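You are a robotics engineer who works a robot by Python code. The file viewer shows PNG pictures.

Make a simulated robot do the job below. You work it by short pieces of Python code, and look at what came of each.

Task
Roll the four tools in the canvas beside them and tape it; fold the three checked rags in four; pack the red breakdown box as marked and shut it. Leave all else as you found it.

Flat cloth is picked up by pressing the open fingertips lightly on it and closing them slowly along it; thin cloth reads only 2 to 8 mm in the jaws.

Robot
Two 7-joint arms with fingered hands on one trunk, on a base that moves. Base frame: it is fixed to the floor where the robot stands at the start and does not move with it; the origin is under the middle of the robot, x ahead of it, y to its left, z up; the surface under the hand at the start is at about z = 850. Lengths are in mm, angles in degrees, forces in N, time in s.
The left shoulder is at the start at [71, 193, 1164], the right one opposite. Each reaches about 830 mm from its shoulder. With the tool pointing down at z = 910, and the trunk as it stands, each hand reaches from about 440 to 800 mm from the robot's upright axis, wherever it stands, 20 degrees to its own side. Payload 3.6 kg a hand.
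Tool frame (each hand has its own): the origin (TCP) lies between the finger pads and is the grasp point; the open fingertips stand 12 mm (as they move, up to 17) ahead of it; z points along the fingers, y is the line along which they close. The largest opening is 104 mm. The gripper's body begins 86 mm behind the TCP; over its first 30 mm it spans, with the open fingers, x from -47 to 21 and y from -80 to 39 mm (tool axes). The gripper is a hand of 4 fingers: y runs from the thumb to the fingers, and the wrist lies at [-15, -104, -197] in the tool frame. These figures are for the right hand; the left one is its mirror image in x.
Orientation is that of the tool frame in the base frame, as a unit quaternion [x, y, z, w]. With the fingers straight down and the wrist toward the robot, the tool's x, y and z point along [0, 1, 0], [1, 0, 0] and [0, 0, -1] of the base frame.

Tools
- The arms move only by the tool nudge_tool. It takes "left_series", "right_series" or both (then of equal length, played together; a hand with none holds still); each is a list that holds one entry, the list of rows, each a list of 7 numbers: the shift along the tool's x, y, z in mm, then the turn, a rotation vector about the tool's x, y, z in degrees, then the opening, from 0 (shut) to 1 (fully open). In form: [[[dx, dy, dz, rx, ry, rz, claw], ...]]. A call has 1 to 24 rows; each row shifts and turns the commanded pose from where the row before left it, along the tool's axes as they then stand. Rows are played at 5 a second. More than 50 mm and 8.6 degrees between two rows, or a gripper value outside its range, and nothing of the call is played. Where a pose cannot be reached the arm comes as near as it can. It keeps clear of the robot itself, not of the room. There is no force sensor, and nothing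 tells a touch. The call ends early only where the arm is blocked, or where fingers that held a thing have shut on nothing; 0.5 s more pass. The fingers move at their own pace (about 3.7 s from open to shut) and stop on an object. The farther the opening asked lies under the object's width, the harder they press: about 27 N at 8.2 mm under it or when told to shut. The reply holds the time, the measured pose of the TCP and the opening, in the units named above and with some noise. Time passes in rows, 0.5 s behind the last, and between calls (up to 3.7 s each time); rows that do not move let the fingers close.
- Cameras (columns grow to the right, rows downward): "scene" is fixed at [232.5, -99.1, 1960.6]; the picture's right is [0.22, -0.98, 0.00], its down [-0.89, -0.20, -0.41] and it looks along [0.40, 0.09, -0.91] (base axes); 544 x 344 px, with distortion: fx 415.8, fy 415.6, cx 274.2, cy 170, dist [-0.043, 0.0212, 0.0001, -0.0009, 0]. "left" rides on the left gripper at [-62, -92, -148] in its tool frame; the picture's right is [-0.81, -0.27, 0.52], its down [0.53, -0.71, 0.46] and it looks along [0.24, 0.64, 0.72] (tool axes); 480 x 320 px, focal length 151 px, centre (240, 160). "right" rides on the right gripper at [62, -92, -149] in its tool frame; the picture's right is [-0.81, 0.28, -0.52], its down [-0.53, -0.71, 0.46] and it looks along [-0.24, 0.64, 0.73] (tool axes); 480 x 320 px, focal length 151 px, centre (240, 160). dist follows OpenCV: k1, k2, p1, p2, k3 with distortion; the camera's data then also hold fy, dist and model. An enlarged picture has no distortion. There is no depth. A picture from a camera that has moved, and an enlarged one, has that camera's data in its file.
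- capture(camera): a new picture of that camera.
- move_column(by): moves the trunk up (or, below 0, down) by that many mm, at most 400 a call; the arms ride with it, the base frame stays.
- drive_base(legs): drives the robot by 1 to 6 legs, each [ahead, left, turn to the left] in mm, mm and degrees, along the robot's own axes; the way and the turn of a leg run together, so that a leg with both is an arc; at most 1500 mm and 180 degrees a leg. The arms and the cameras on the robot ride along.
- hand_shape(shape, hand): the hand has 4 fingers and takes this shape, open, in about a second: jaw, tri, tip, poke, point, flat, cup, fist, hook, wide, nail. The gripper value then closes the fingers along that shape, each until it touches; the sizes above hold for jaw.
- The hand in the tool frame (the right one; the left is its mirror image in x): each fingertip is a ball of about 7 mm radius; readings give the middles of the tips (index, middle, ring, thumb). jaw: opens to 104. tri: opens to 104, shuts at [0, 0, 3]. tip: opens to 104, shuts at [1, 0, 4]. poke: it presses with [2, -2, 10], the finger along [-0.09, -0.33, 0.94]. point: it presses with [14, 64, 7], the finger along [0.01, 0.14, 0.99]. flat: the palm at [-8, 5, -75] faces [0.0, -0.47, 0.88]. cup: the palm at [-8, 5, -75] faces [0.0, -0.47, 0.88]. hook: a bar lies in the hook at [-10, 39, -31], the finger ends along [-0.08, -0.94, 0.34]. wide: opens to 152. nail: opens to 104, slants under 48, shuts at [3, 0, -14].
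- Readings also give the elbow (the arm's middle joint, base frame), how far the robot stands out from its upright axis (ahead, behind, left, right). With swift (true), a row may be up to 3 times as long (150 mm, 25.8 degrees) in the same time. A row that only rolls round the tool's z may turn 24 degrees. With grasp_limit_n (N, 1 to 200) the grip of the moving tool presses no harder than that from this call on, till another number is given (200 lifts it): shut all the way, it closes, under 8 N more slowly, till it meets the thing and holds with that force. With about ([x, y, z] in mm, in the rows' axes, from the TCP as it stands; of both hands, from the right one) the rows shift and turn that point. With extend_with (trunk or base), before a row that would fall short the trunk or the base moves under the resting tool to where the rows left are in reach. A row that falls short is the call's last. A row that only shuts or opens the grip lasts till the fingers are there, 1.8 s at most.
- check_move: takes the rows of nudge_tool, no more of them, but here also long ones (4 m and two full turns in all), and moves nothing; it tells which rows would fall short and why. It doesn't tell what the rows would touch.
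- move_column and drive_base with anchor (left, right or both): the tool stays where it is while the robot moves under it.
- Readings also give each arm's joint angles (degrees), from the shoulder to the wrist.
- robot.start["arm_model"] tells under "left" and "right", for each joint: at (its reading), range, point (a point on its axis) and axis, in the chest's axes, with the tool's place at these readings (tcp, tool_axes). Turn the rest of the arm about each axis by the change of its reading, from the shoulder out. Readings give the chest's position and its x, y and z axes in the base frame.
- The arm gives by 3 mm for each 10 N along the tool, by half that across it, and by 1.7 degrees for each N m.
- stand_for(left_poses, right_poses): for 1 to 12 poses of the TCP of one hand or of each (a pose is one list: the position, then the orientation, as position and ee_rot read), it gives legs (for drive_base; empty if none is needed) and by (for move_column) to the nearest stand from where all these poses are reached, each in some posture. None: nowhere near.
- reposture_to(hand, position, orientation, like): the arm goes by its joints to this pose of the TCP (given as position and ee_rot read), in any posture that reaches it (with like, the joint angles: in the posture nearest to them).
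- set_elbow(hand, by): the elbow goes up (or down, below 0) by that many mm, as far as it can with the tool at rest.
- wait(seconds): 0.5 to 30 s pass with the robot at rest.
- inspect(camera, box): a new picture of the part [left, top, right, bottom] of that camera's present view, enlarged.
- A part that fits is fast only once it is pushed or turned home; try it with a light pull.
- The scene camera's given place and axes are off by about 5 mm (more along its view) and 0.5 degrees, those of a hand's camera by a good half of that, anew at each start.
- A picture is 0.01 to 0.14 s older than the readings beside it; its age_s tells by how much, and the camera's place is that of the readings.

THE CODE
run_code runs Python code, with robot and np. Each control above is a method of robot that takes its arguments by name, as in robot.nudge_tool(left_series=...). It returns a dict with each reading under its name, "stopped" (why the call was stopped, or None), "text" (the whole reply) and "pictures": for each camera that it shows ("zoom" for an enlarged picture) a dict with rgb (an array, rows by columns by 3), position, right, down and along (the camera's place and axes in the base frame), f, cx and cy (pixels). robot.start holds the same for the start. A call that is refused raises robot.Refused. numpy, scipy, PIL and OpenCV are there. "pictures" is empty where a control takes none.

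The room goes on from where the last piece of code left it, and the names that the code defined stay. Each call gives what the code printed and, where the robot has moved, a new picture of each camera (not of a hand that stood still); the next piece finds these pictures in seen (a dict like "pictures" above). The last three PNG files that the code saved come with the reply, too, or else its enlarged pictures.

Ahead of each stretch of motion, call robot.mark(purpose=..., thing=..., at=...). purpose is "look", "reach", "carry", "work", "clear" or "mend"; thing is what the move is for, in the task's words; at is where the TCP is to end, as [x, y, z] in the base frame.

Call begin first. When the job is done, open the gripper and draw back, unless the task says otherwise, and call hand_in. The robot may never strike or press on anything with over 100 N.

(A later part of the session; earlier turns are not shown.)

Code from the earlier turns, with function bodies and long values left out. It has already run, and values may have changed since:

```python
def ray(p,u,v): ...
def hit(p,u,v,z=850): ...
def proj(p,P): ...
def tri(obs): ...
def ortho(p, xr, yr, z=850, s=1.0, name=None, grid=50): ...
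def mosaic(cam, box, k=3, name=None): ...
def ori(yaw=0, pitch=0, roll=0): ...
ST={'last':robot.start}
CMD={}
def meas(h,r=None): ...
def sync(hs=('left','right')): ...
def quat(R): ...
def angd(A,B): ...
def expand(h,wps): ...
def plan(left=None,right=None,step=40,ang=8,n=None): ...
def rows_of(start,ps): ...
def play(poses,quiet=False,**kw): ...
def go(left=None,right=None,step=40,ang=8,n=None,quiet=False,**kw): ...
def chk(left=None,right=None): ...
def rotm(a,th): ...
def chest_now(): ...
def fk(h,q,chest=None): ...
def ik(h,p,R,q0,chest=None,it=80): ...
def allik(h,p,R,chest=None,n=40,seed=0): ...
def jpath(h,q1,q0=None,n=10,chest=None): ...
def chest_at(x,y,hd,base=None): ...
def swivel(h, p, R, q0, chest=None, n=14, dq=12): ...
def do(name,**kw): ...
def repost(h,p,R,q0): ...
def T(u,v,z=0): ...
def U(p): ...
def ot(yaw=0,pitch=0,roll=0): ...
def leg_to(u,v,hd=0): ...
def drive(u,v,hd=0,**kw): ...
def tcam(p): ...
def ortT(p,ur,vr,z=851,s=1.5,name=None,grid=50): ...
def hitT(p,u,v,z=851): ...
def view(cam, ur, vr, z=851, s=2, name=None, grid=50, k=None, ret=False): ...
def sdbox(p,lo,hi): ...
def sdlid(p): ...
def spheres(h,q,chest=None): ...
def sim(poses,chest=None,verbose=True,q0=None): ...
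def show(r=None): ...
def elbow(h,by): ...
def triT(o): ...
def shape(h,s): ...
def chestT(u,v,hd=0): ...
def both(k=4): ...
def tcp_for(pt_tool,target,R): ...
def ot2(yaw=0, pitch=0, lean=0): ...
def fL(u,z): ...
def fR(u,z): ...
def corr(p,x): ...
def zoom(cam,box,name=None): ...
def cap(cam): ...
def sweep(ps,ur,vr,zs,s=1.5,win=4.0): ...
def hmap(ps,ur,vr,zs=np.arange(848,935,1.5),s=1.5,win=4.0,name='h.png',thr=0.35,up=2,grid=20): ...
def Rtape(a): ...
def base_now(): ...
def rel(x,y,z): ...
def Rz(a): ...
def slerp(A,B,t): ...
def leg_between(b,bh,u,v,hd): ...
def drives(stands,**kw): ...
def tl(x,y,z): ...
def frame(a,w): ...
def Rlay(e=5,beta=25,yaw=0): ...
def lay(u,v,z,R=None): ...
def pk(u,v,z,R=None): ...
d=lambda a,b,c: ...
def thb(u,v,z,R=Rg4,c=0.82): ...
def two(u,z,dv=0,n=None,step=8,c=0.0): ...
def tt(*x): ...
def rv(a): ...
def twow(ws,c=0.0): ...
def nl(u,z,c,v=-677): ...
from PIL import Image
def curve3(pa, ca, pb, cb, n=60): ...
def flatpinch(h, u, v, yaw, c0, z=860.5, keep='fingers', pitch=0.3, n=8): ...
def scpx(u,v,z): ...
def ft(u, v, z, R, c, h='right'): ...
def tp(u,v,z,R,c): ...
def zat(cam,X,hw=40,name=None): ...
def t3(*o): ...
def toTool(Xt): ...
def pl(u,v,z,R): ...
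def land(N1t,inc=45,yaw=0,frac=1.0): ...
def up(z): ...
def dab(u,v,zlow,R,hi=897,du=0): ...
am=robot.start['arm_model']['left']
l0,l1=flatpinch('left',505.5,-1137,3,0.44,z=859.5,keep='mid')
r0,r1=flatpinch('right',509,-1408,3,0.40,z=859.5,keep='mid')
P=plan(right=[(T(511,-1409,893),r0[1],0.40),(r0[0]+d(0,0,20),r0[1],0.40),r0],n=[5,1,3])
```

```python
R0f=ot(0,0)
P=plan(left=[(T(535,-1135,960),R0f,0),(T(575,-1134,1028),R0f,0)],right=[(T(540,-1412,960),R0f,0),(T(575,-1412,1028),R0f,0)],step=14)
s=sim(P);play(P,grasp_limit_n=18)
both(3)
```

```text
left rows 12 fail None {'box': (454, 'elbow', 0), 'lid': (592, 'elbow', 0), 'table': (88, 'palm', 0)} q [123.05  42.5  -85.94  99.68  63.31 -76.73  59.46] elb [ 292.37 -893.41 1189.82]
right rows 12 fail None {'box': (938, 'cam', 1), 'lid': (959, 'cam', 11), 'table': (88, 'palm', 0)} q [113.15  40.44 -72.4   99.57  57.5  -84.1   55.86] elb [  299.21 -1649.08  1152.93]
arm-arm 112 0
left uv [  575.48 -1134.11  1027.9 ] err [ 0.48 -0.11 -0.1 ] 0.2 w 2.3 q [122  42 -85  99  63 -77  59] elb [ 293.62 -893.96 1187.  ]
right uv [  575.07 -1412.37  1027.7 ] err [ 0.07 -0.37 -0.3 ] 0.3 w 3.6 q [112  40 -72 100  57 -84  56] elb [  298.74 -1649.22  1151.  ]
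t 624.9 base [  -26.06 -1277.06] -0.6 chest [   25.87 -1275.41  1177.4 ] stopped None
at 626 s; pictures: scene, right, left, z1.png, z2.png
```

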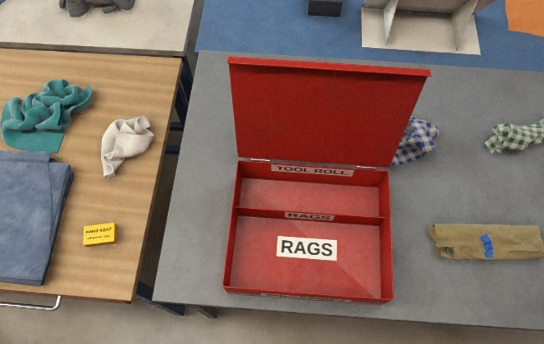

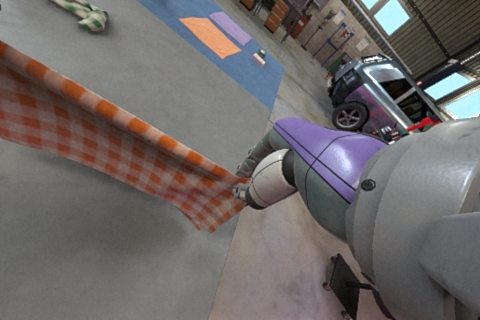

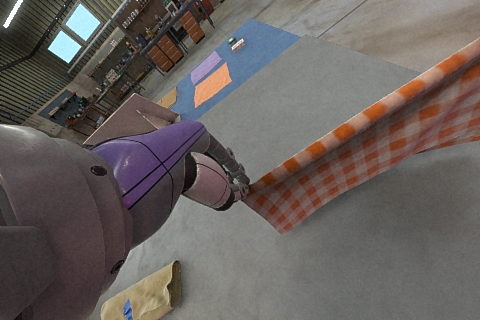

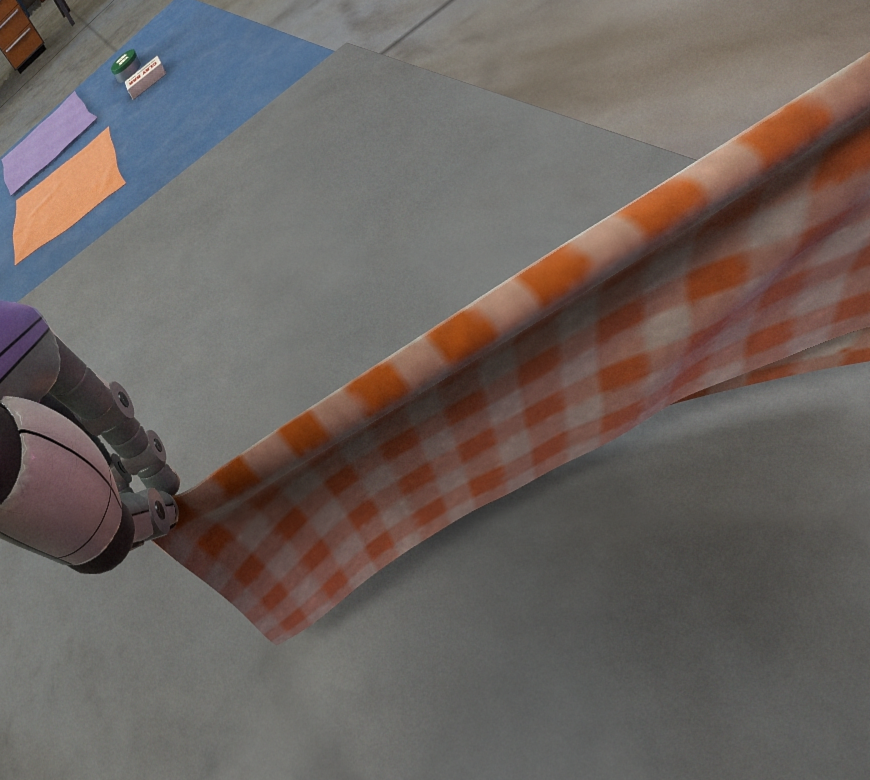

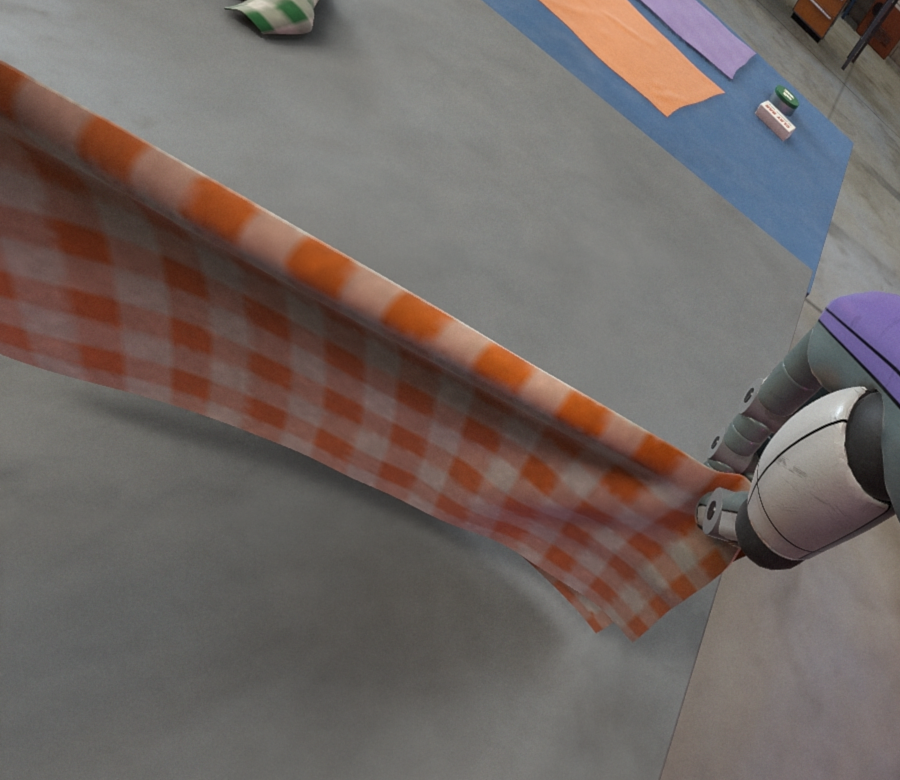

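```python
Rlf=ot(0,4)
P=plan(left=[(T(545,-1134,1000),R0f,0),(T(470,-1134,928),ot(0,2),0),(T(410,-1134,874),Rlf,0),(T(394,-1134,865),Rlf,0)],right=[(T(545,-1412,1000),R0f,0),(T(470,-1412,928),ot(0,2),0),(T(410,-1412,874),Rlf,0),(T(394,-1412,865),Rlf,0)],step=[14,18,16,9])
s=sim(P)
```

```text
left rows 18 fail None {'box': (423, 'elbow', 17), 'lid': (593, 'elbow', 11), 'table': (48, 'palm', 17)} q [100.2   56.71 -98.8  139.94  23.85 -81.57  91.55] elb [ 227.9  -837.82 1103.53]
right rows 18 fail None {'box': (932, 'cam', 13), 'lid': (961, 'cam', 0), 'table': (48, 'palm', 17)} q [ 87.95  55.9  -85.41 139.81  22.67 -85.3   85.26] elb [  216.84 -1710.    1069.86]
arm-arm 114 14
at 626 s; pictures: none, as the robot has not moved
```

```python
play(P,grasp_limit_n=18)
robot.mark(purpose='clear',thing='orange checked rag',at=list(map(float,T(420,-1400,960))))
P=plan(left=[(T(392,-1134,867),Rlf,0.3),(T(392,-1134,895),ot(0,2),0.36),(T(420,-1140,965),ot(-14,0),0.42)],right=[(T(392,-1412,867),Rlf,0.3),(T(392,-1412,895),ot(0,2),0.36),(T(420,-1406,965),ot(14,0),0.42)],n=[4,2,3])
s=sim(P);play(P)
def top2(ur,vr,z=853,s=2,grid=50):
    a=view('left',ur,vr,z=z,s=s,name='a.png',grid=grid);b=view('right',ur,vr,z=z,s=s,name='b.png',grid=grid);return a,b
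ml,mr=top2((320,620),(-1500,-1060))
```

```text
left uv [  394.33 -1134.22   865.3 ] err [ 0.33 -0.22  0.3 ] 0.3 w 2.1 q [100  57 -99 140  24 -82  92] elb [ 228.32 -837.56 1103.  ]
right uv [  394.03 -1412.4    865.2 ] err [ 0.03 -0.4   0.2 ] 0.2 w 3.6 q [ 88  56 -85 140  23 -85  85] elb [  215.65 -1710.48  1070.  ]
t 629.9 base [  -26.06 -1277.06] -0.6 chest [   26.08 -1275.34  1176.5 ] stopped None
left rows 9 fail None {'box': (423, 'elbow', 3), 'lid': (594, 'elbow', 4), 'table': (48, 'palm', 0)} q [116.55  59.89 -89.24 136.13  55.23 -73.82  67.11] elb [ 225.32 -827.47 1162.11]
right rows 9 fail None {'box': (933, 'cam', 0), 'lid': (1008, 'cam', 0), 'table': (48, 'palm', 0)} q [103.56  57.98 -74.71 136.07  53.71 -80.3   63.5 ] elb [  228.9  -1717.51  1126.54]
arm-arm 114 5
left uv [  419.81 -1139.59   965.7 ] err [-0.19  0.41  0.7 ] 0.2 w 42.4 q [117  60 -90 136  56 -74  67] elb [ 224.87 -826.92 1164.  ]
right uv [  419.87 -1406.7    965.4 ] err [-0.13 -0.7   0.4 ] 0.3 w 43.0 q [104  58 -75 136  54 -80  63] elb [  227.6  -1718.36  1127.  ]
t 633.9 base [  -26.06 -1277.06] -0.6 chest [   25.89 -1275.31  1177.  ] stopped None
at 634 s; pictures: scene, right, left, a.png, b.png
```

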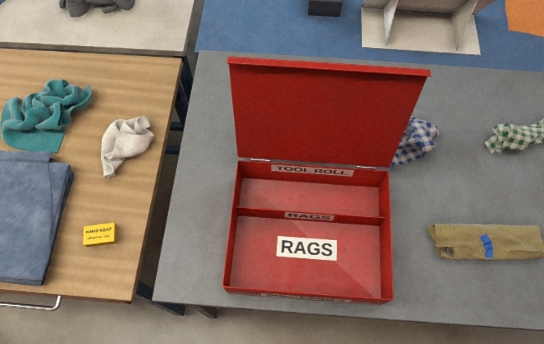

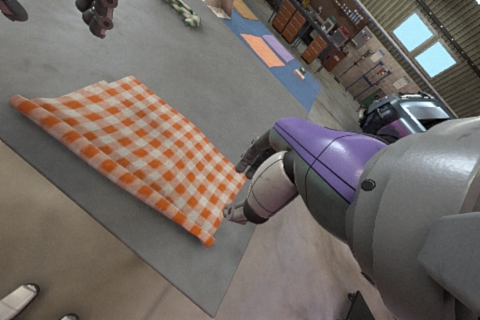

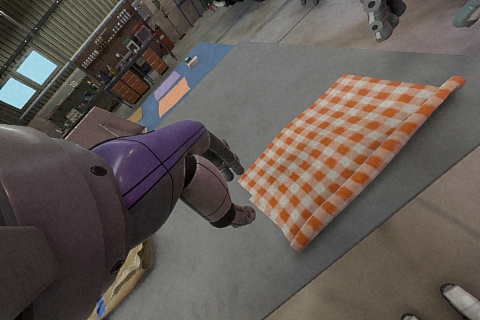

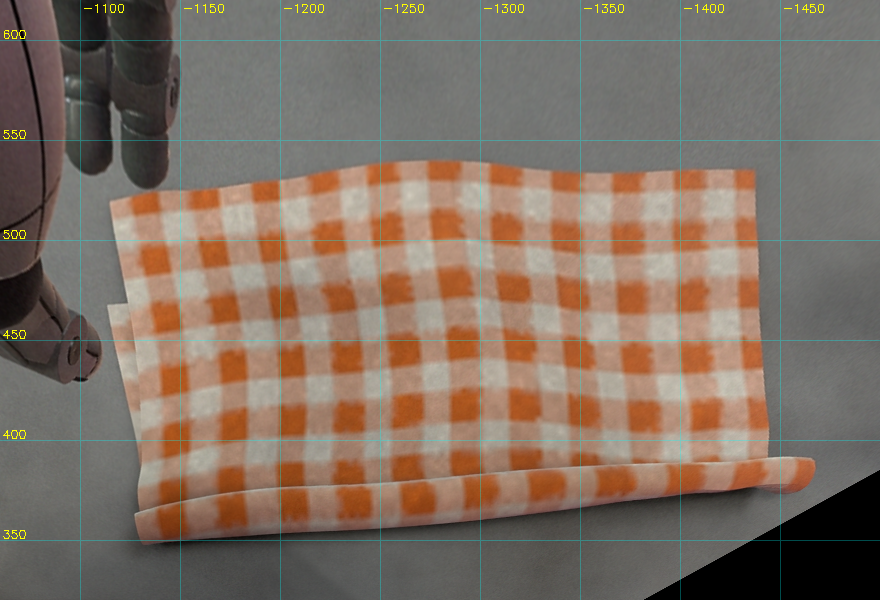

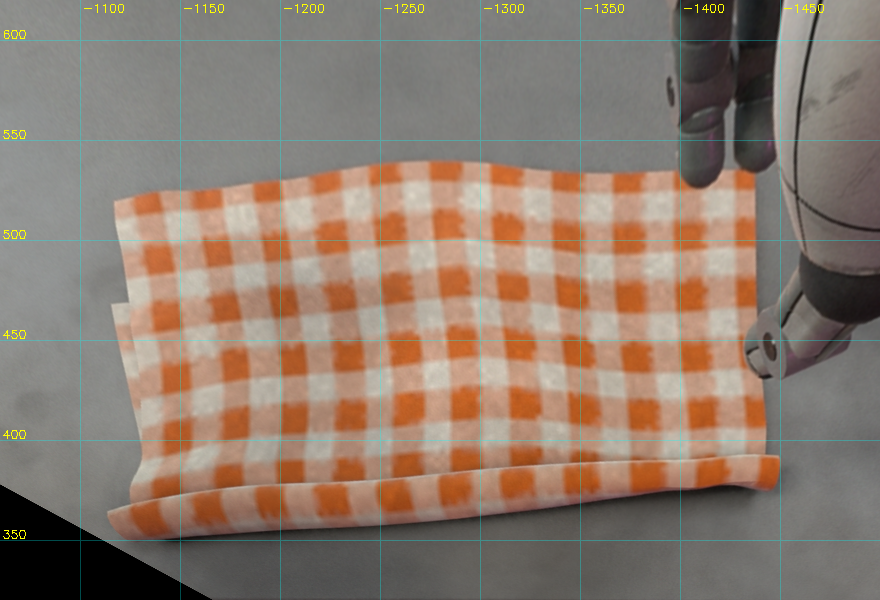

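```python
L=ST['last']
for k in L:
    if 'tip' in k: print(k,L[k])
Z=hmap([ml,mr],(330,560),(-1470,-1100),zs=np.arange(846,900,1.0),s=1.5,name='h.png')
a=mosaic('left',[230,150,330,260],6,'a.png');b=mosaic('right',[150,160,260,260],6,'b.png')
```

```text
left_fingertips [[-6.8, 28.8, 4.1], [10.8, 28.7, 4.2], [26.9, 30.3, 0.1], [0.7, -29.3, 4.0]]
right_fingertips [[5.8, 28.8, 3.2], [-11.3, 29.9, 3.6], [-26.9, 29.4, -0.2], [-0.3, -29.7, 2.5]]
at 634 s; pictures: h.png, a.png, b.png
```

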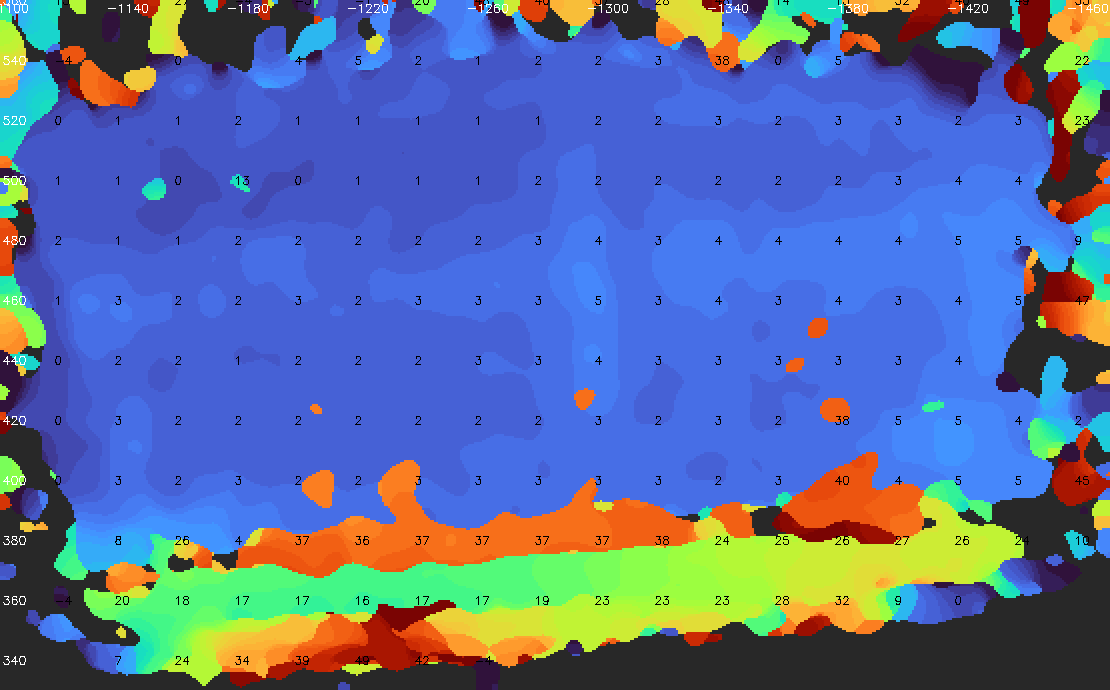

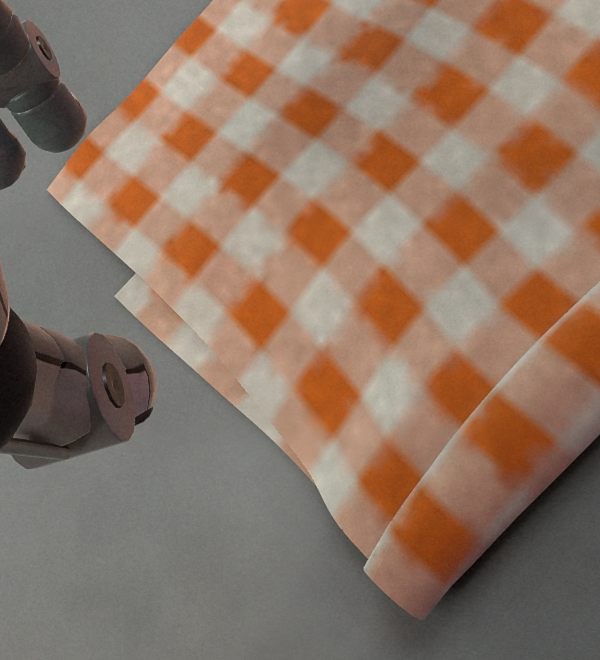

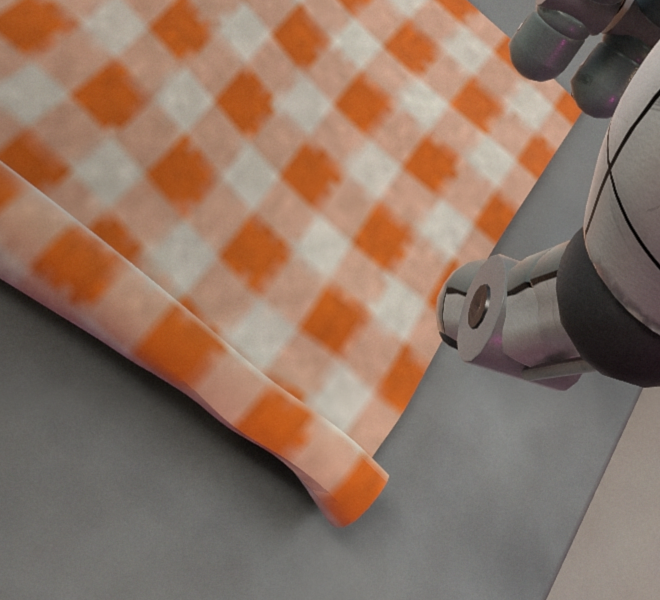

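```python
for pit in (-20,-30):
    Rk=ot(0,pit)
    P=plan(left=[ft(418,-1170,890,Rk,0.3,'left'),ft(418,-1170,858,Rk,0.3,'left'),ft(366,-1170,858,Rk,0.3,'left')],right=[ft(428,-1380,890,Rk,0.3),ft(428,-1380,858,Rk,0.3),ft(382,-1380,858,Rk,0.3)])
    s=sim(P)
```

```text
left rows 7 fail None {'box': (441, 'elbow', 0), 'lid': (592, 'elbow', 6), 'table': (42, 'palm', 6)} q [107.9   47.27 -96.16 133.28  58.39 -84.27  88.64] elb [ 272.13 -873.18 1122.89]
right rows 7 fail None {'box': (898, 'cam', 4), 'lid': (949, 'cam', 4), 'table': (42, 'palm', 6)} q [ 96.08  46.42 -82.18 129.97  56.2  -90.77  81.45] elb [  263.83 -1673.93  1082.39]
arm-arm 42 3
left rows 8 fail None {'box': (442, 'elbow', 0), 'lid': (594, 'elbow', 7), 'table': (38, 'palm', 5)} q [109.69  45.51 -95.14 124.97  71.7  -83.17  81.04] elb [ 279.79 -880.47 1129.63]
right rows 8 fail None {'box': (899, 'cam', 5), 'lid': (939, 'cam', 5), 'table': (38, 'palm', 5)} q [ 98.1   44.3  -81.01 121.51  68.35 -91.18  75.45] elb [  273.85 -1665.13  1088.26]
arm-arm 42 4
at 634 s; pictures: none, as the robot has not moved
```

```python
Rk=ot(0,-16)
robot.mark(purpose='mend',thing='orange checked rag (even up the first fold)',at=list(map(float,ft(382,-1380,858.5,Rk,0.3)[0])))
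P=plan(left=[ft(420,-1170,880,Rk,0.3,'left'),ft(420,-1170,858.5,Rk,0.3,'left'),ft(395,-1170,858.5,Rk,0.3,'left')],right=[ft(430,-1380,880,Rk,0.3),ft(430,-1380,858.5,Rk,0.3),ft(407,-1380,858.5,Rk,0.3)],step=[30,7,7])
s=sim(P);play(P)
print(ST['last']['left_fingertips'],ST['last']['right_fingertips'])
both(3)
```

```text
left rows 11 fail None {'box': (441, 'elbow', 0), 'lid': (592, 'elbow', 1), 'table': (43, 'palm', 6)} q [107.57  46.75 -95.85 130.42  54.51 -82.97  87.06] elb [ 273.78 -875.33 1121.36]
right rows 11 fail None {'box': (898, 'cam', 9), 'lid': (952, 'cam', 6), 'table': (43, 'palm', 6)} q [ 95.89  45.96 -82.13 127.9   52.06 -89.21  80.09] elb [  265.07 -1672.05  1081.1 ]
arm-arm 42 2
left uv [  374.6 -1172.4   869.3] err [0.36 0.1  1.21] 0.1 w 29.4 q [108  47 -96 130  55 -83  87] elb [ 274.11 -875.84 1121.  ]
right uv [  386.79 -1377.32   868.8 ] err [0.55 0.18 0.71] 0.3 w 32.1 q [ 96  46 -82 128  52 -89  80] elb [  264.89 -1672.41  1081.  ]
t 636.6 base [  -26.06 -1277.06] -0.6 chest [   25.89 -1275.31  1176.4 ] stopped None
[[-6.5, 22.0, 3.9], [10.6, 22.7, 4.0], [26.9, 23.0, -0.2], [0.1, -23.4, 3.3]] [[5.9, 21.5, 3.4], [-11.2, 23.3, 4.1], [-27.2, 23.0, -0.3], [0.3, -23.8, 3.0]]
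at 637 s; pictures: scene, right, left, z1.png, z2.png
```

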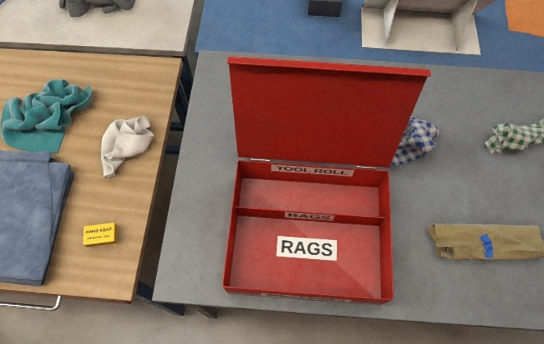

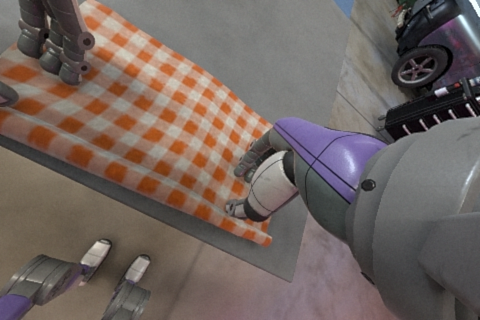

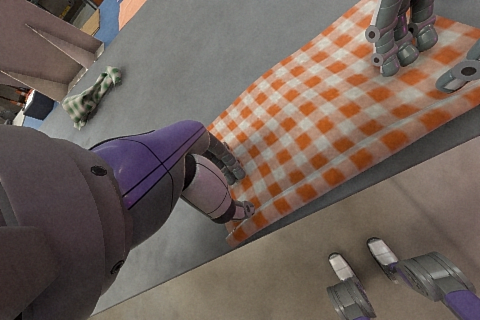

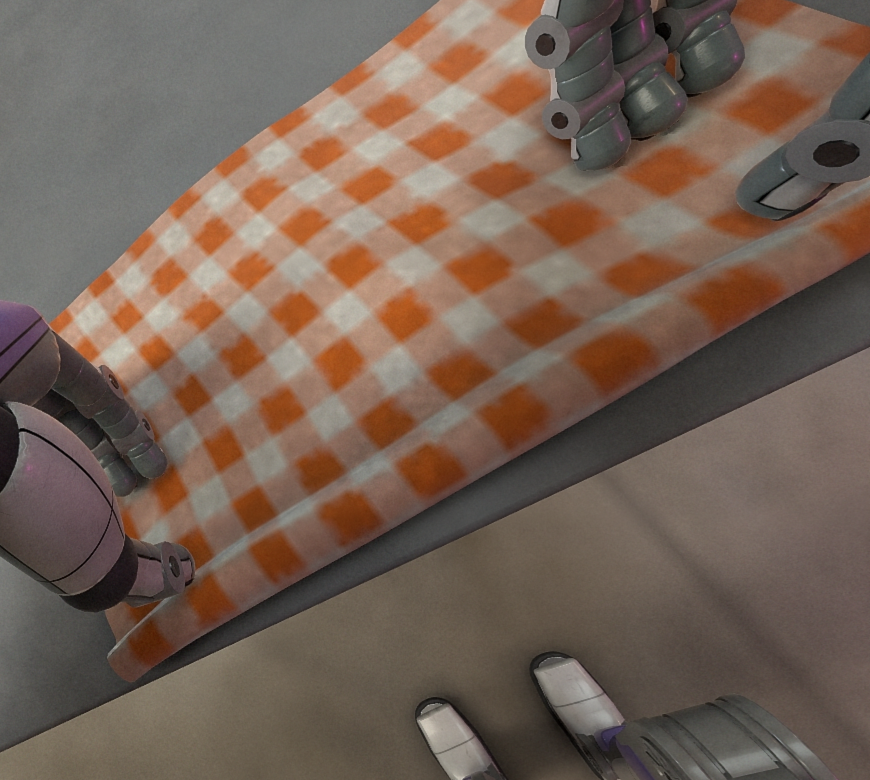

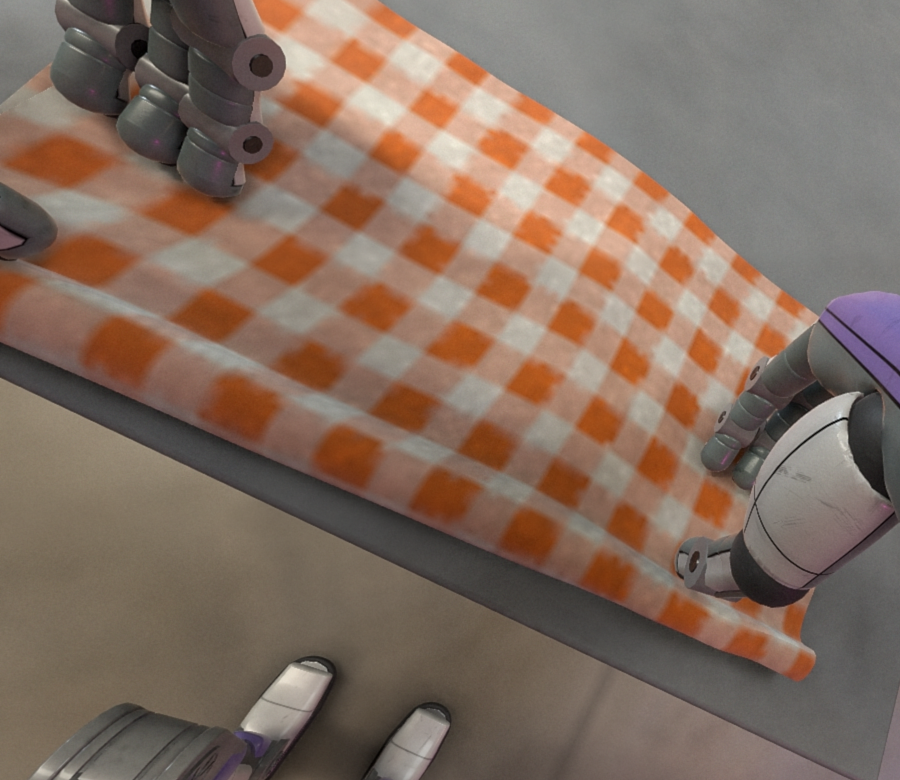

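```python
ml,mr=top2((300,600),(-1500,-1060))
p=cap('right');Image.fromarray(p['rgb']).resize((960,640),Image.LANCZOS).save('c.png')
```

```text
at 637 s; pictures: a.png, b.png, c.png
```

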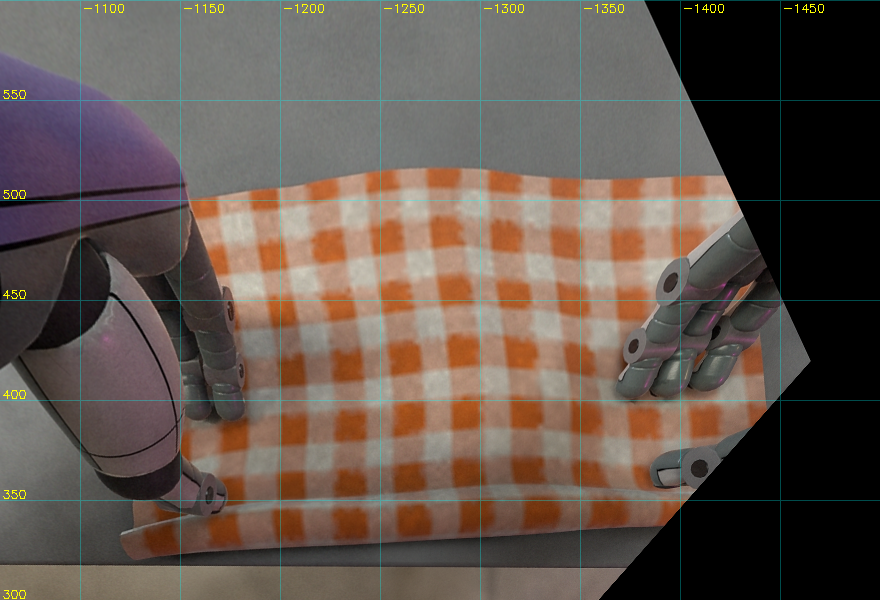

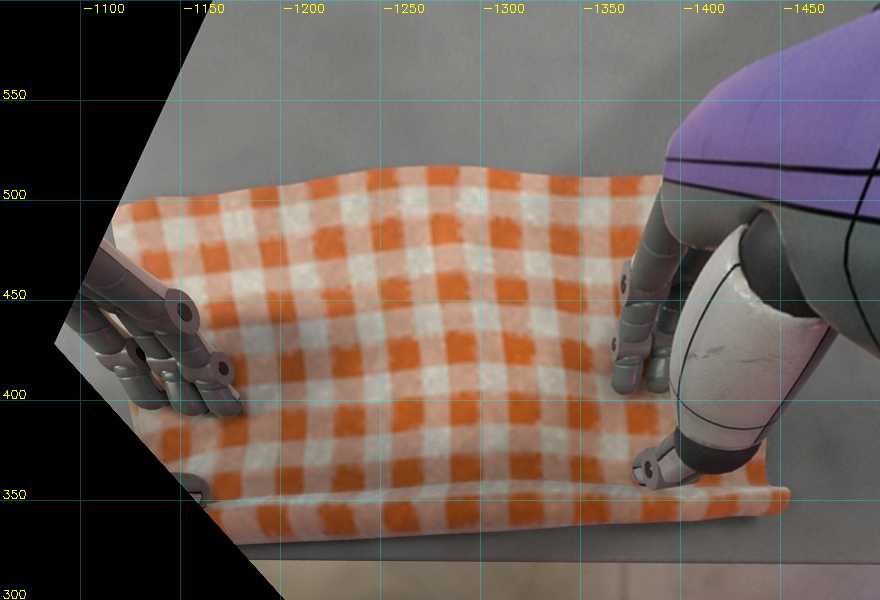

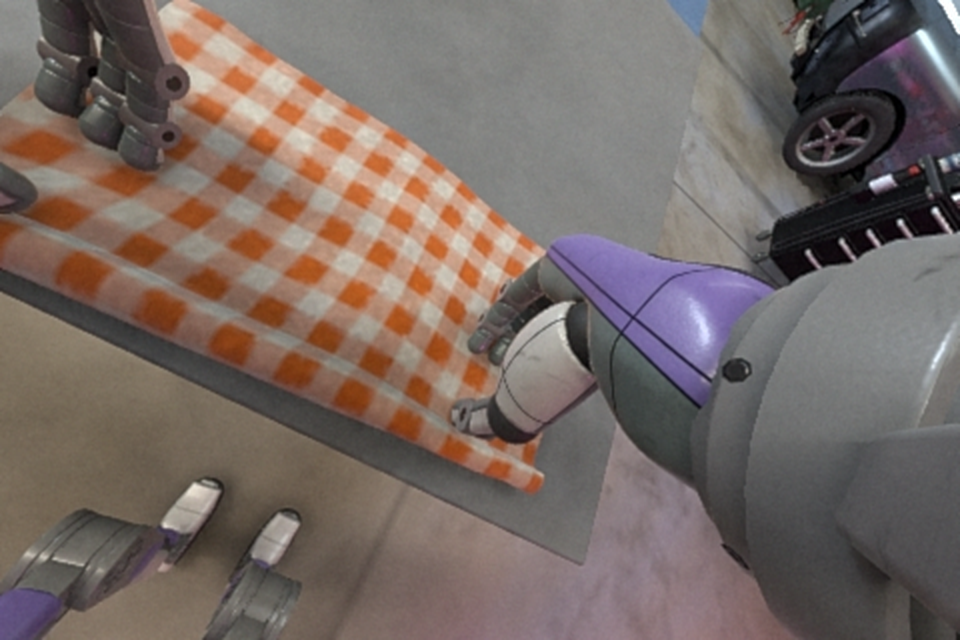

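```python
robot.mark(purpose='mend',thing='orange checked rag (far corners)',at=list(map(float,T(484,-1415,860))))
Rm4=ot(0,-4)
P=plan(left=[ft(397,-1170,885,Rk,0.3,'left'),(T(466,-1139,895),Rm4,0.3)],right=[ft(409,-1380,885,Rk,0.3),(T(480,-1415,895),Rm4,0.3)],step=[14,30])
s=sim(P);play(P)
a=view('left',(400,560),(-1220,-1060),z=852,s=4,name='a.png',grid=20);b=view('right',(400,560),(-1500,-1340),z=852,s=4,name='b.png',grid=20)
```

```text
left rows 6 fail None {'box': (445, 'elbow', 5), 'lid': (592, 'elbow', 5), 'table': (57, 'palm', 0)} q [110.08  50.56 -94.02 122.26  47.65 -75.51  78.29] elb [ 261.59 -860.22 1133.67]
right rows 6 fail None {'box': (899, 'cam', 0), 'lid': (961, 'cam', 0), 'table': (57, 'palm', 0)} q [ 98.64  49.64 -79.83 119.18  45.73 -79.89  70.51] elb [  256.34 -1687.01  1096.73]
arm-arm 42 1
left uv [  465.55 -1138.11   894.8 ] err [-0.45  0.89 -0.2 ] 0.1 w 29.6 q [110  51 -94 122  48 -76  78] elb [ 260.39 -859.6  1132.  ]
right uv [  479.44 -1414.7    893.5 ] err [-0.56  0.3  -1.5 ] 0.4 w 30.9 q [ 99  50 -80 119  46 -79  70] elb [  255.58 -1687.19  1097.  ]
t 638.8 base [  -26.06 -1277.06] -0.6 chest [   26.08 -1275.34  1176.6 ] stopped None
at 639 s; pictures: scene, right, left, a.png, b.png
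```

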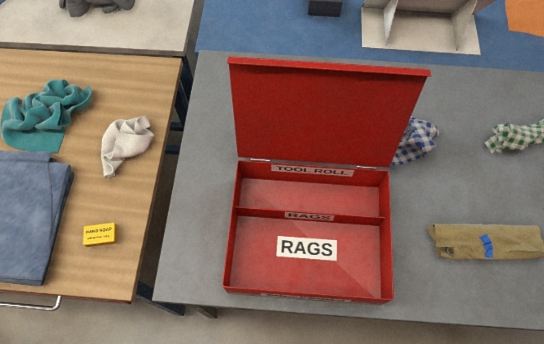

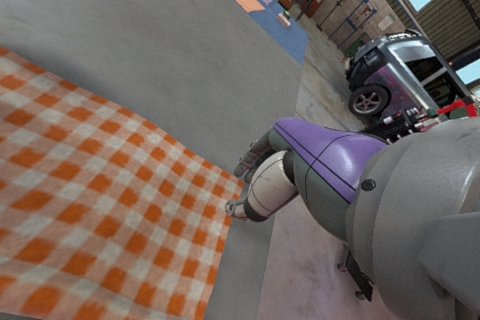

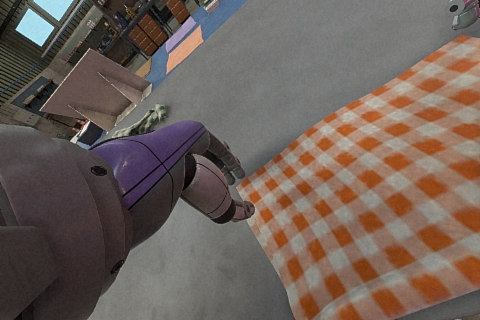

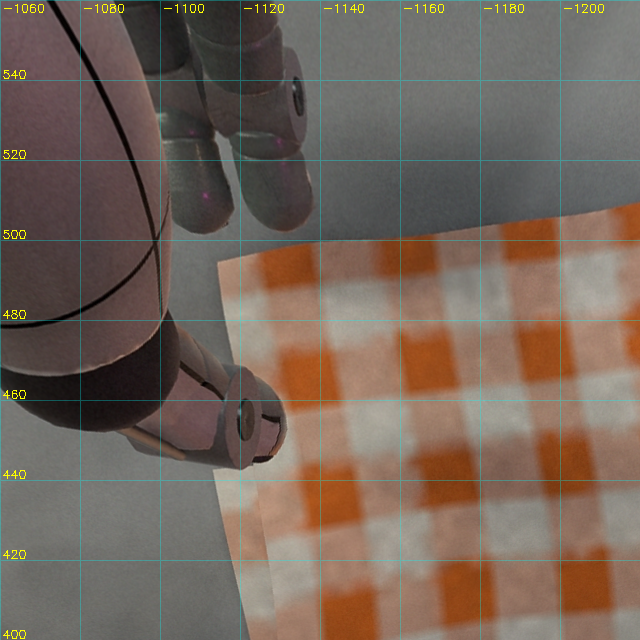

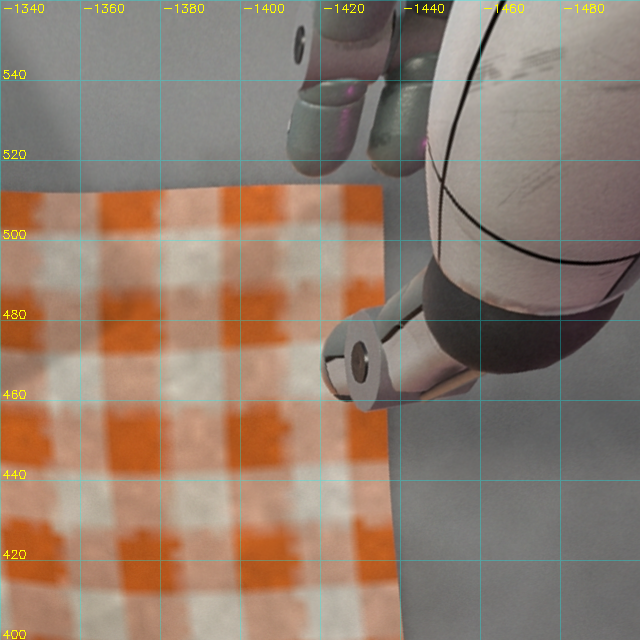

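```python
l0,l1=flatpinch('left',470,-1140,0,0.33,z=859.5,keep='thumb',pitch=-2.5)
r0,r1=flatpinch('right',484.5,-1414,0,0.33,z=859.5,keep='thumb',pitch=-2.5)
P=plan(left=[(l0[0]+d(0,0,14),l0[1],0.33),l0],right=[(r0[0]+d(0,0,14),r0[1],0.33),r0],step=[22,7])
play(P,grasp_limit_n=18)
go(left=[l1],right=[r1],n=8,grasp_limit_n=18)
print(ST['last']['left_fingertips'],ST['last']['right_fingertips'])
go(left=[(l1[0]+d(0,0,1),l1[1],0),(l1[0]+d(0,0,28),l1[1],0)],right=[(r1[0]+d(0,0,1),r1[1],0),(r1[0]+d(0,0,28),r1[1],0)],n=[2,3])
ml=mosaic('left',[195,120,335,245],6,'a.png');mr=mosaic('right',[145,120,285,245],6,'b.png')
```

```text
left uv [  470.31 -1140.05   863.4 ] err [ 0.31 -0.05  3.9 ] 0.4 w 32.1 q [106  50 -97 120  40 -72  81] elb [ 261.77 -863.86 1119.  ]
right uv [  485.94 -1413.86   863.2 ] err [1.44 0.14 3.7 ] 0.8 w 33.8 q [ 95  49 -82 117  39 -75  72] elb [  252.91 -1684.76  1081.  ]
t 639.9 base [  -26.06 -1277.06] -0.6 chest [   24.98 -1275.27  1177.  ] stopped None
left uv [  453.62 -1140.05   862.1 ] err [ 0.78 -0.05  1.9 ] 0.3 w 11.8 q [106  51 -97 124  39 -74  83] elb [ 256.43 -859.   1117.  ]
right uv [  468.86 -1413.81   862.2 ] err [1.52 0.19 2.  ] 0.6 w 5.7 q [ 94  50 -82 121  38 -77  74] elb [  246.08 -1689.8   1080.  ]
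t 642.0 base [  -26.06 -1277.06] -0.6 chest [   25.46 -1275.45  1176.8 ] stopped None
[[-6.3, 12.2, 3.0], [10.2, 11.1, 2.0], [26.9, 9.5, -0.3], [-2.4, -3.6, -0.3]] [[6.6, 8.3, 3.4], [-11.1, 6.8, 3.5], [-26.9, 5.8, 0.5], [1.7, 0.3, -2.4]]
left uv [  452.8  -1140.13   888.3 ] err [-0.04 -0.13  0.1 ] 0.2 w 3.8 q [108  52 -94 126  44 -76  81] elb [ 256.88 -856.04 1128.  ]
right uv [  467.56 -1413.71   887.2 ] err [ 0.22  0.29 -1.  ] 0.4 w 1.9 q [ 96  51 -80 123  42 -80  73] elb [  248.75 -1692.22  1089.  ]
t 644.4 base [  -26.06 -1277.06] -0.6 chest [   25.99 -1275.33  1176.7 ] stopped None
at 644 s; pictures: scene, right, left, a.png, b.png
```

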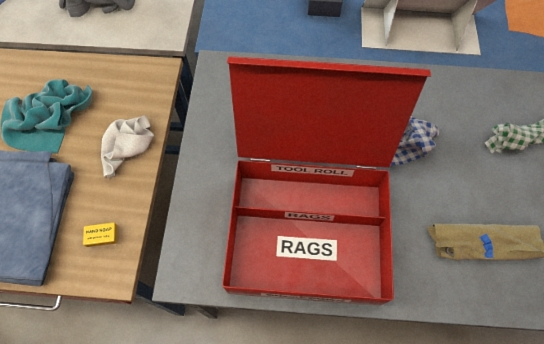

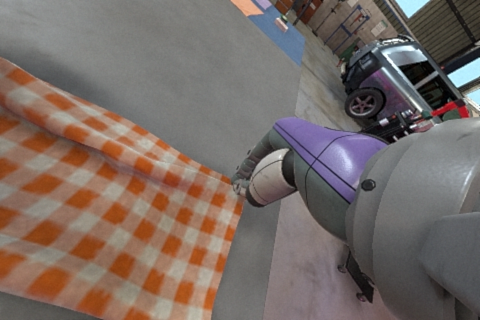

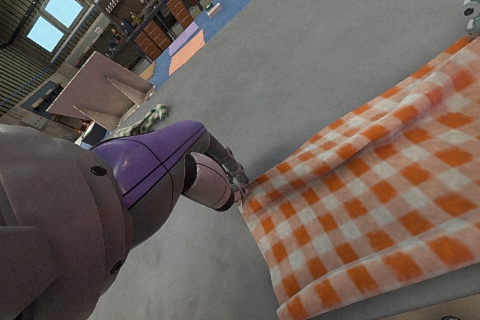

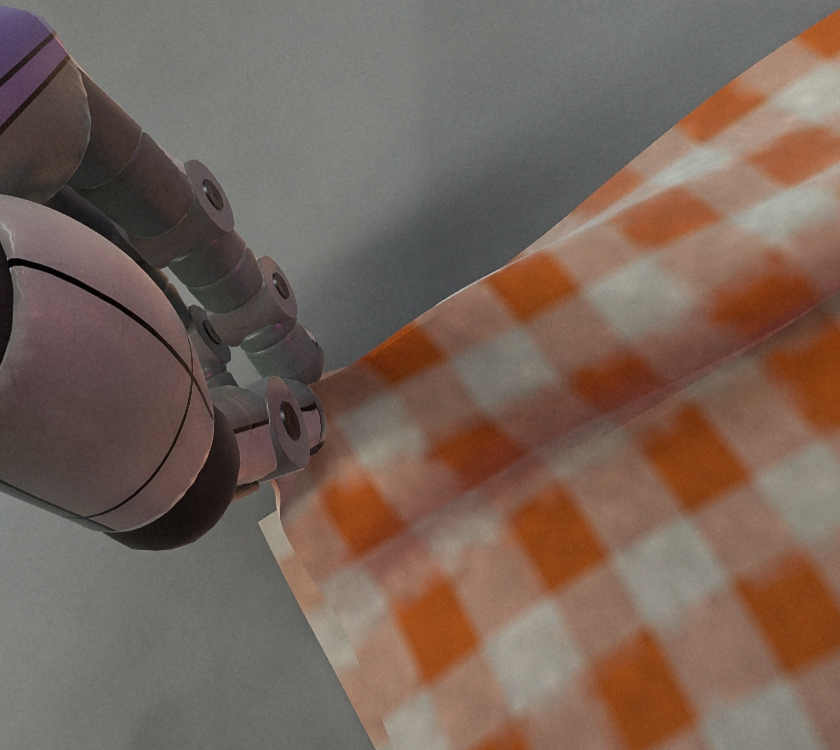

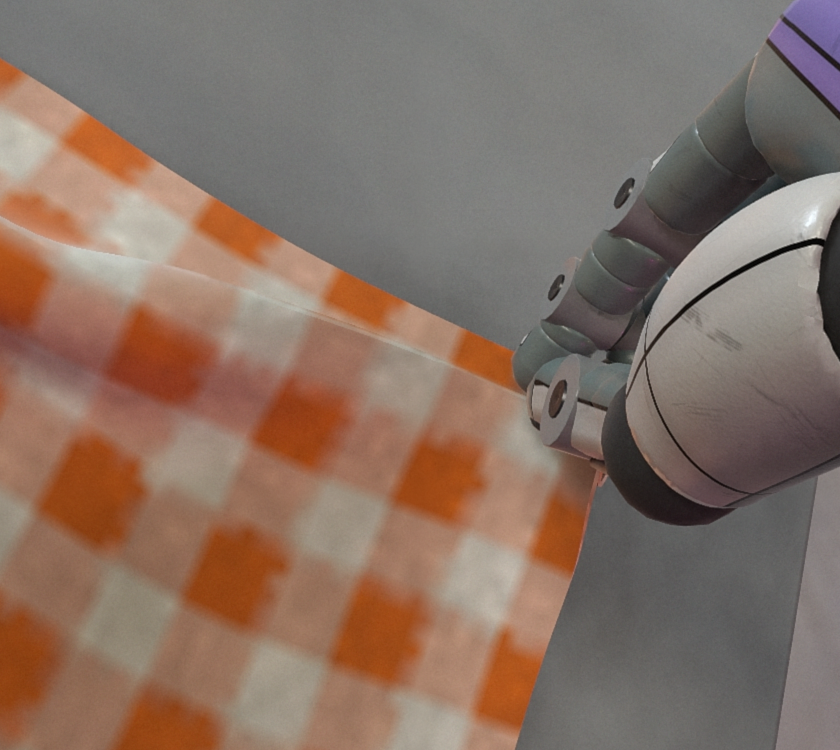

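```python
def two(ws,vl,vr,c=0.0,yl=0,yr=0):
    return dict(left=[(T(w[0],vl,w[1]),ot(yl,w[2]),w[3] if len(w)>3 else c) for w in ws],right=[(T(w[0],vr,w[1]),ot(yr,w[2]),w[3] if len(w)>3 else c) for w in ws])
for pit in (0,15,30):
    P=plan(**two([(440,980,pit/3),(480,1090,pit*2/3),(590,1180,pit)],-1139,-1414),step=20)
    print(pit);s=sim(P)
```

```text
0
left rows 19 fail None {'box': (441, 'elbow', 0), 'lid': (592, 'elbow', 0), 'table': (88, 'palm', 0)} q [136.4   33.78 -78.57  82.11  74.5  -88.56  46.95] elb [ 303.21 -933.01 1258.65]
right rows 19 fail None {'box': (936, 'cam', 0), 'lid': (961, 'cam', 18), 'table': (88, 'palm', 0)} q [128.69  32.06 -66.04  82.19  66.64 -95.4   44.29] elb [  315.47 -1610.87  1229.6 ]
arm-arm 111 0
15
left rows 19 fail None {'box': (440, 'elbow', 0), 'lid': (592, 'elbow', 0), 'table': (88, 'palm', 0)} q [133.98  41.11 -78.69  99.23  61.25 -81.45  57.56] elb [ 286.3  -899.1  1241.75]
right rows 19 fail None {'box': (936, 'cam', 0), 'lid': (970, 'cam', 18), 'table': (88, 'palm', 0)} q [124.51  39.15 -65.51  99.29  55.4  -88.27  53.01] elb [  299.54 -1644.26  1207.68]
arm-arm 111 1
30
left rows 19 fail None {'box': (439, 'elbow', 2), 'lid': (592, 'elbow', 0), 'table': (88, 'palm', 0)} q [130.54  46.57 -80.23 112.42  43.59 -76.42  68.31] elb [ 272.42 -875.9  1222.37]
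right rows 19 fail None {'box': (936, 'cam', 0), 'lid': (978, 'cam', 18), 'table': (88, 'palm', 0)} q [119.74  44.74 -66.59 112.5   39.93 -81.8   61.71] elb [  283.78 -1668.47  1185.3 ]
arm-arm 111 1
at 644 s; pictures: none, as the robot has not moved
```

```python
robot.mark(purpose='work',thing='orange checked rag (first fold)',at=list(map(float,T(590,-1414,1180))))
P=plan(**two([(445,980,0),(480,1090,5),(590,1180,10)],-1139,-1414),step=18)
play(P,grasp_limit_n=18)
both(3)
```

```text
left uv [  591.34 -1138.93  1179.9 ] err [ 1.34  0.07 -0.1 ] 0.1 w 3.6 q [136  39 -80  94  67 -83  54] elb [ 291.23 -909.78 1250.  ]
right uv [  590.53 -1413.8   1179.  ] err [ 0.53  0.2  -1.  ] 0.2 w 1.3 q [126  37 -66  94  60 -90  50] elb [  305.09 -1633.99  1216.  ]
t 649.1 base [  -26.04 -1276.96] -0.6 chest [   26.18 -1275.36  1176.7 ] stopped None
at 651 s; pictures: scene, right, left, z1.png, z2.png
```

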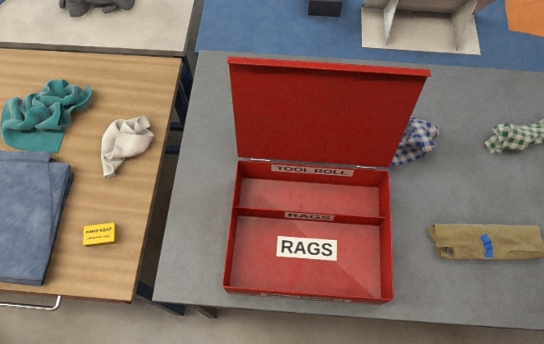

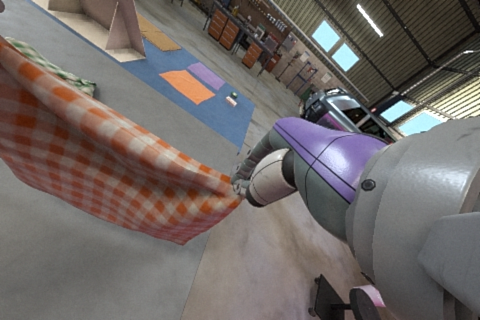

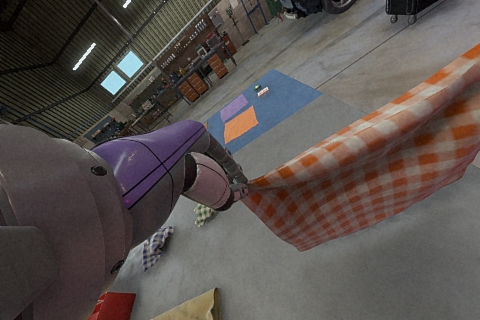

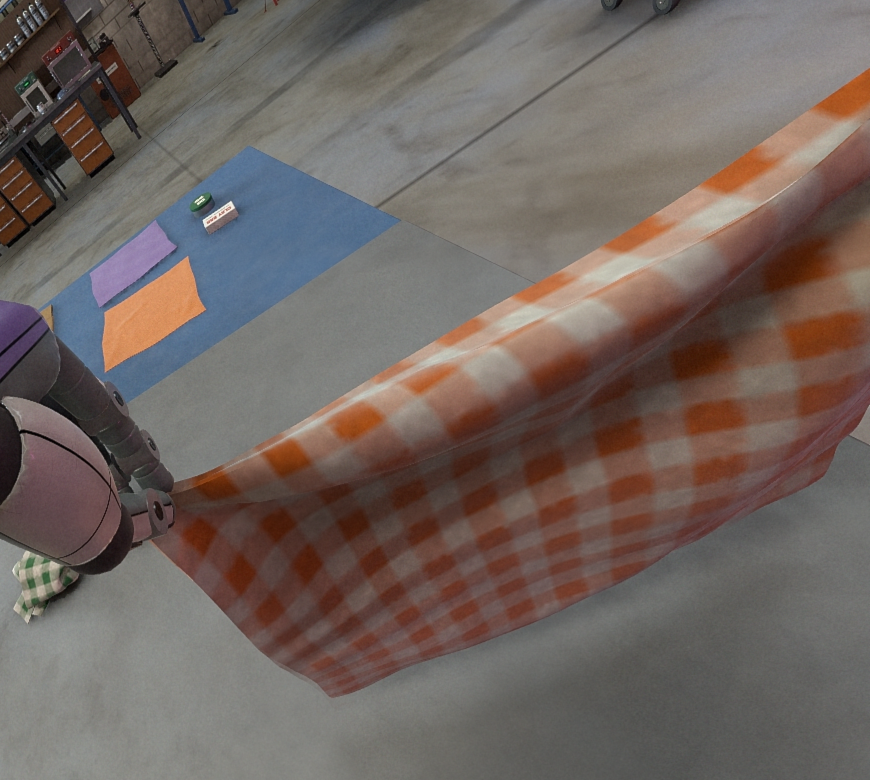

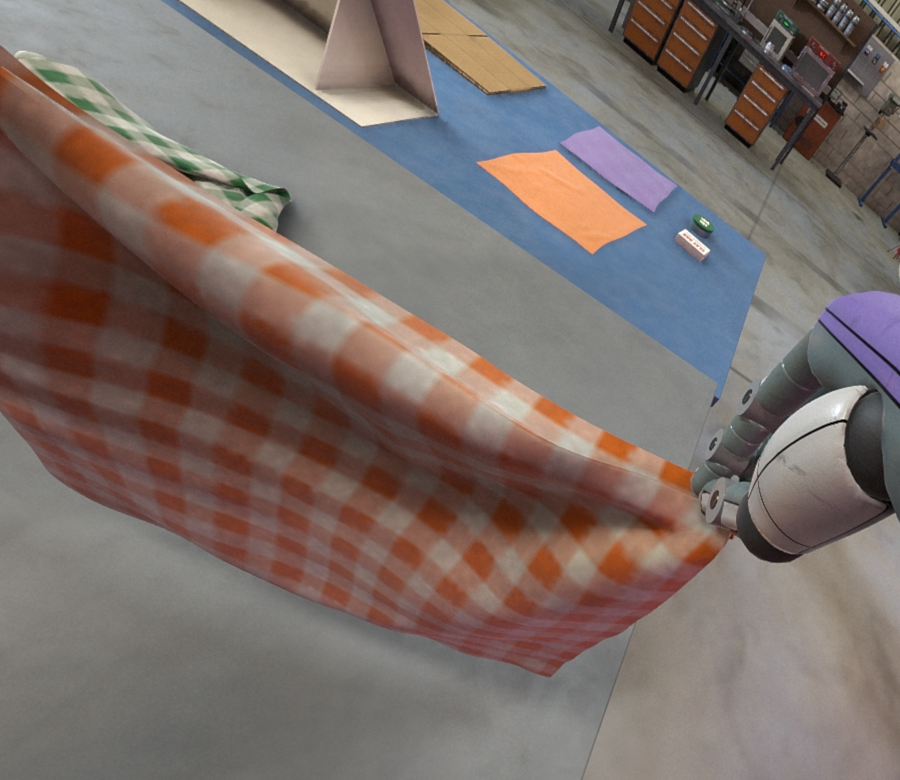

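```python
ml,mr=both(3)
print(triT([(ml,333,697),(mr,50,475)]),triT([(ml,828,478),(mr,549,677)]))
```

```text
(array([  579.23, -1121.15,   917.54]), array([2., 2.])) (array([  584.73, -1433.62,   922.99]), array([2.3, 2.3]))
at 651 s; pictures: z1.png, z2.png
```

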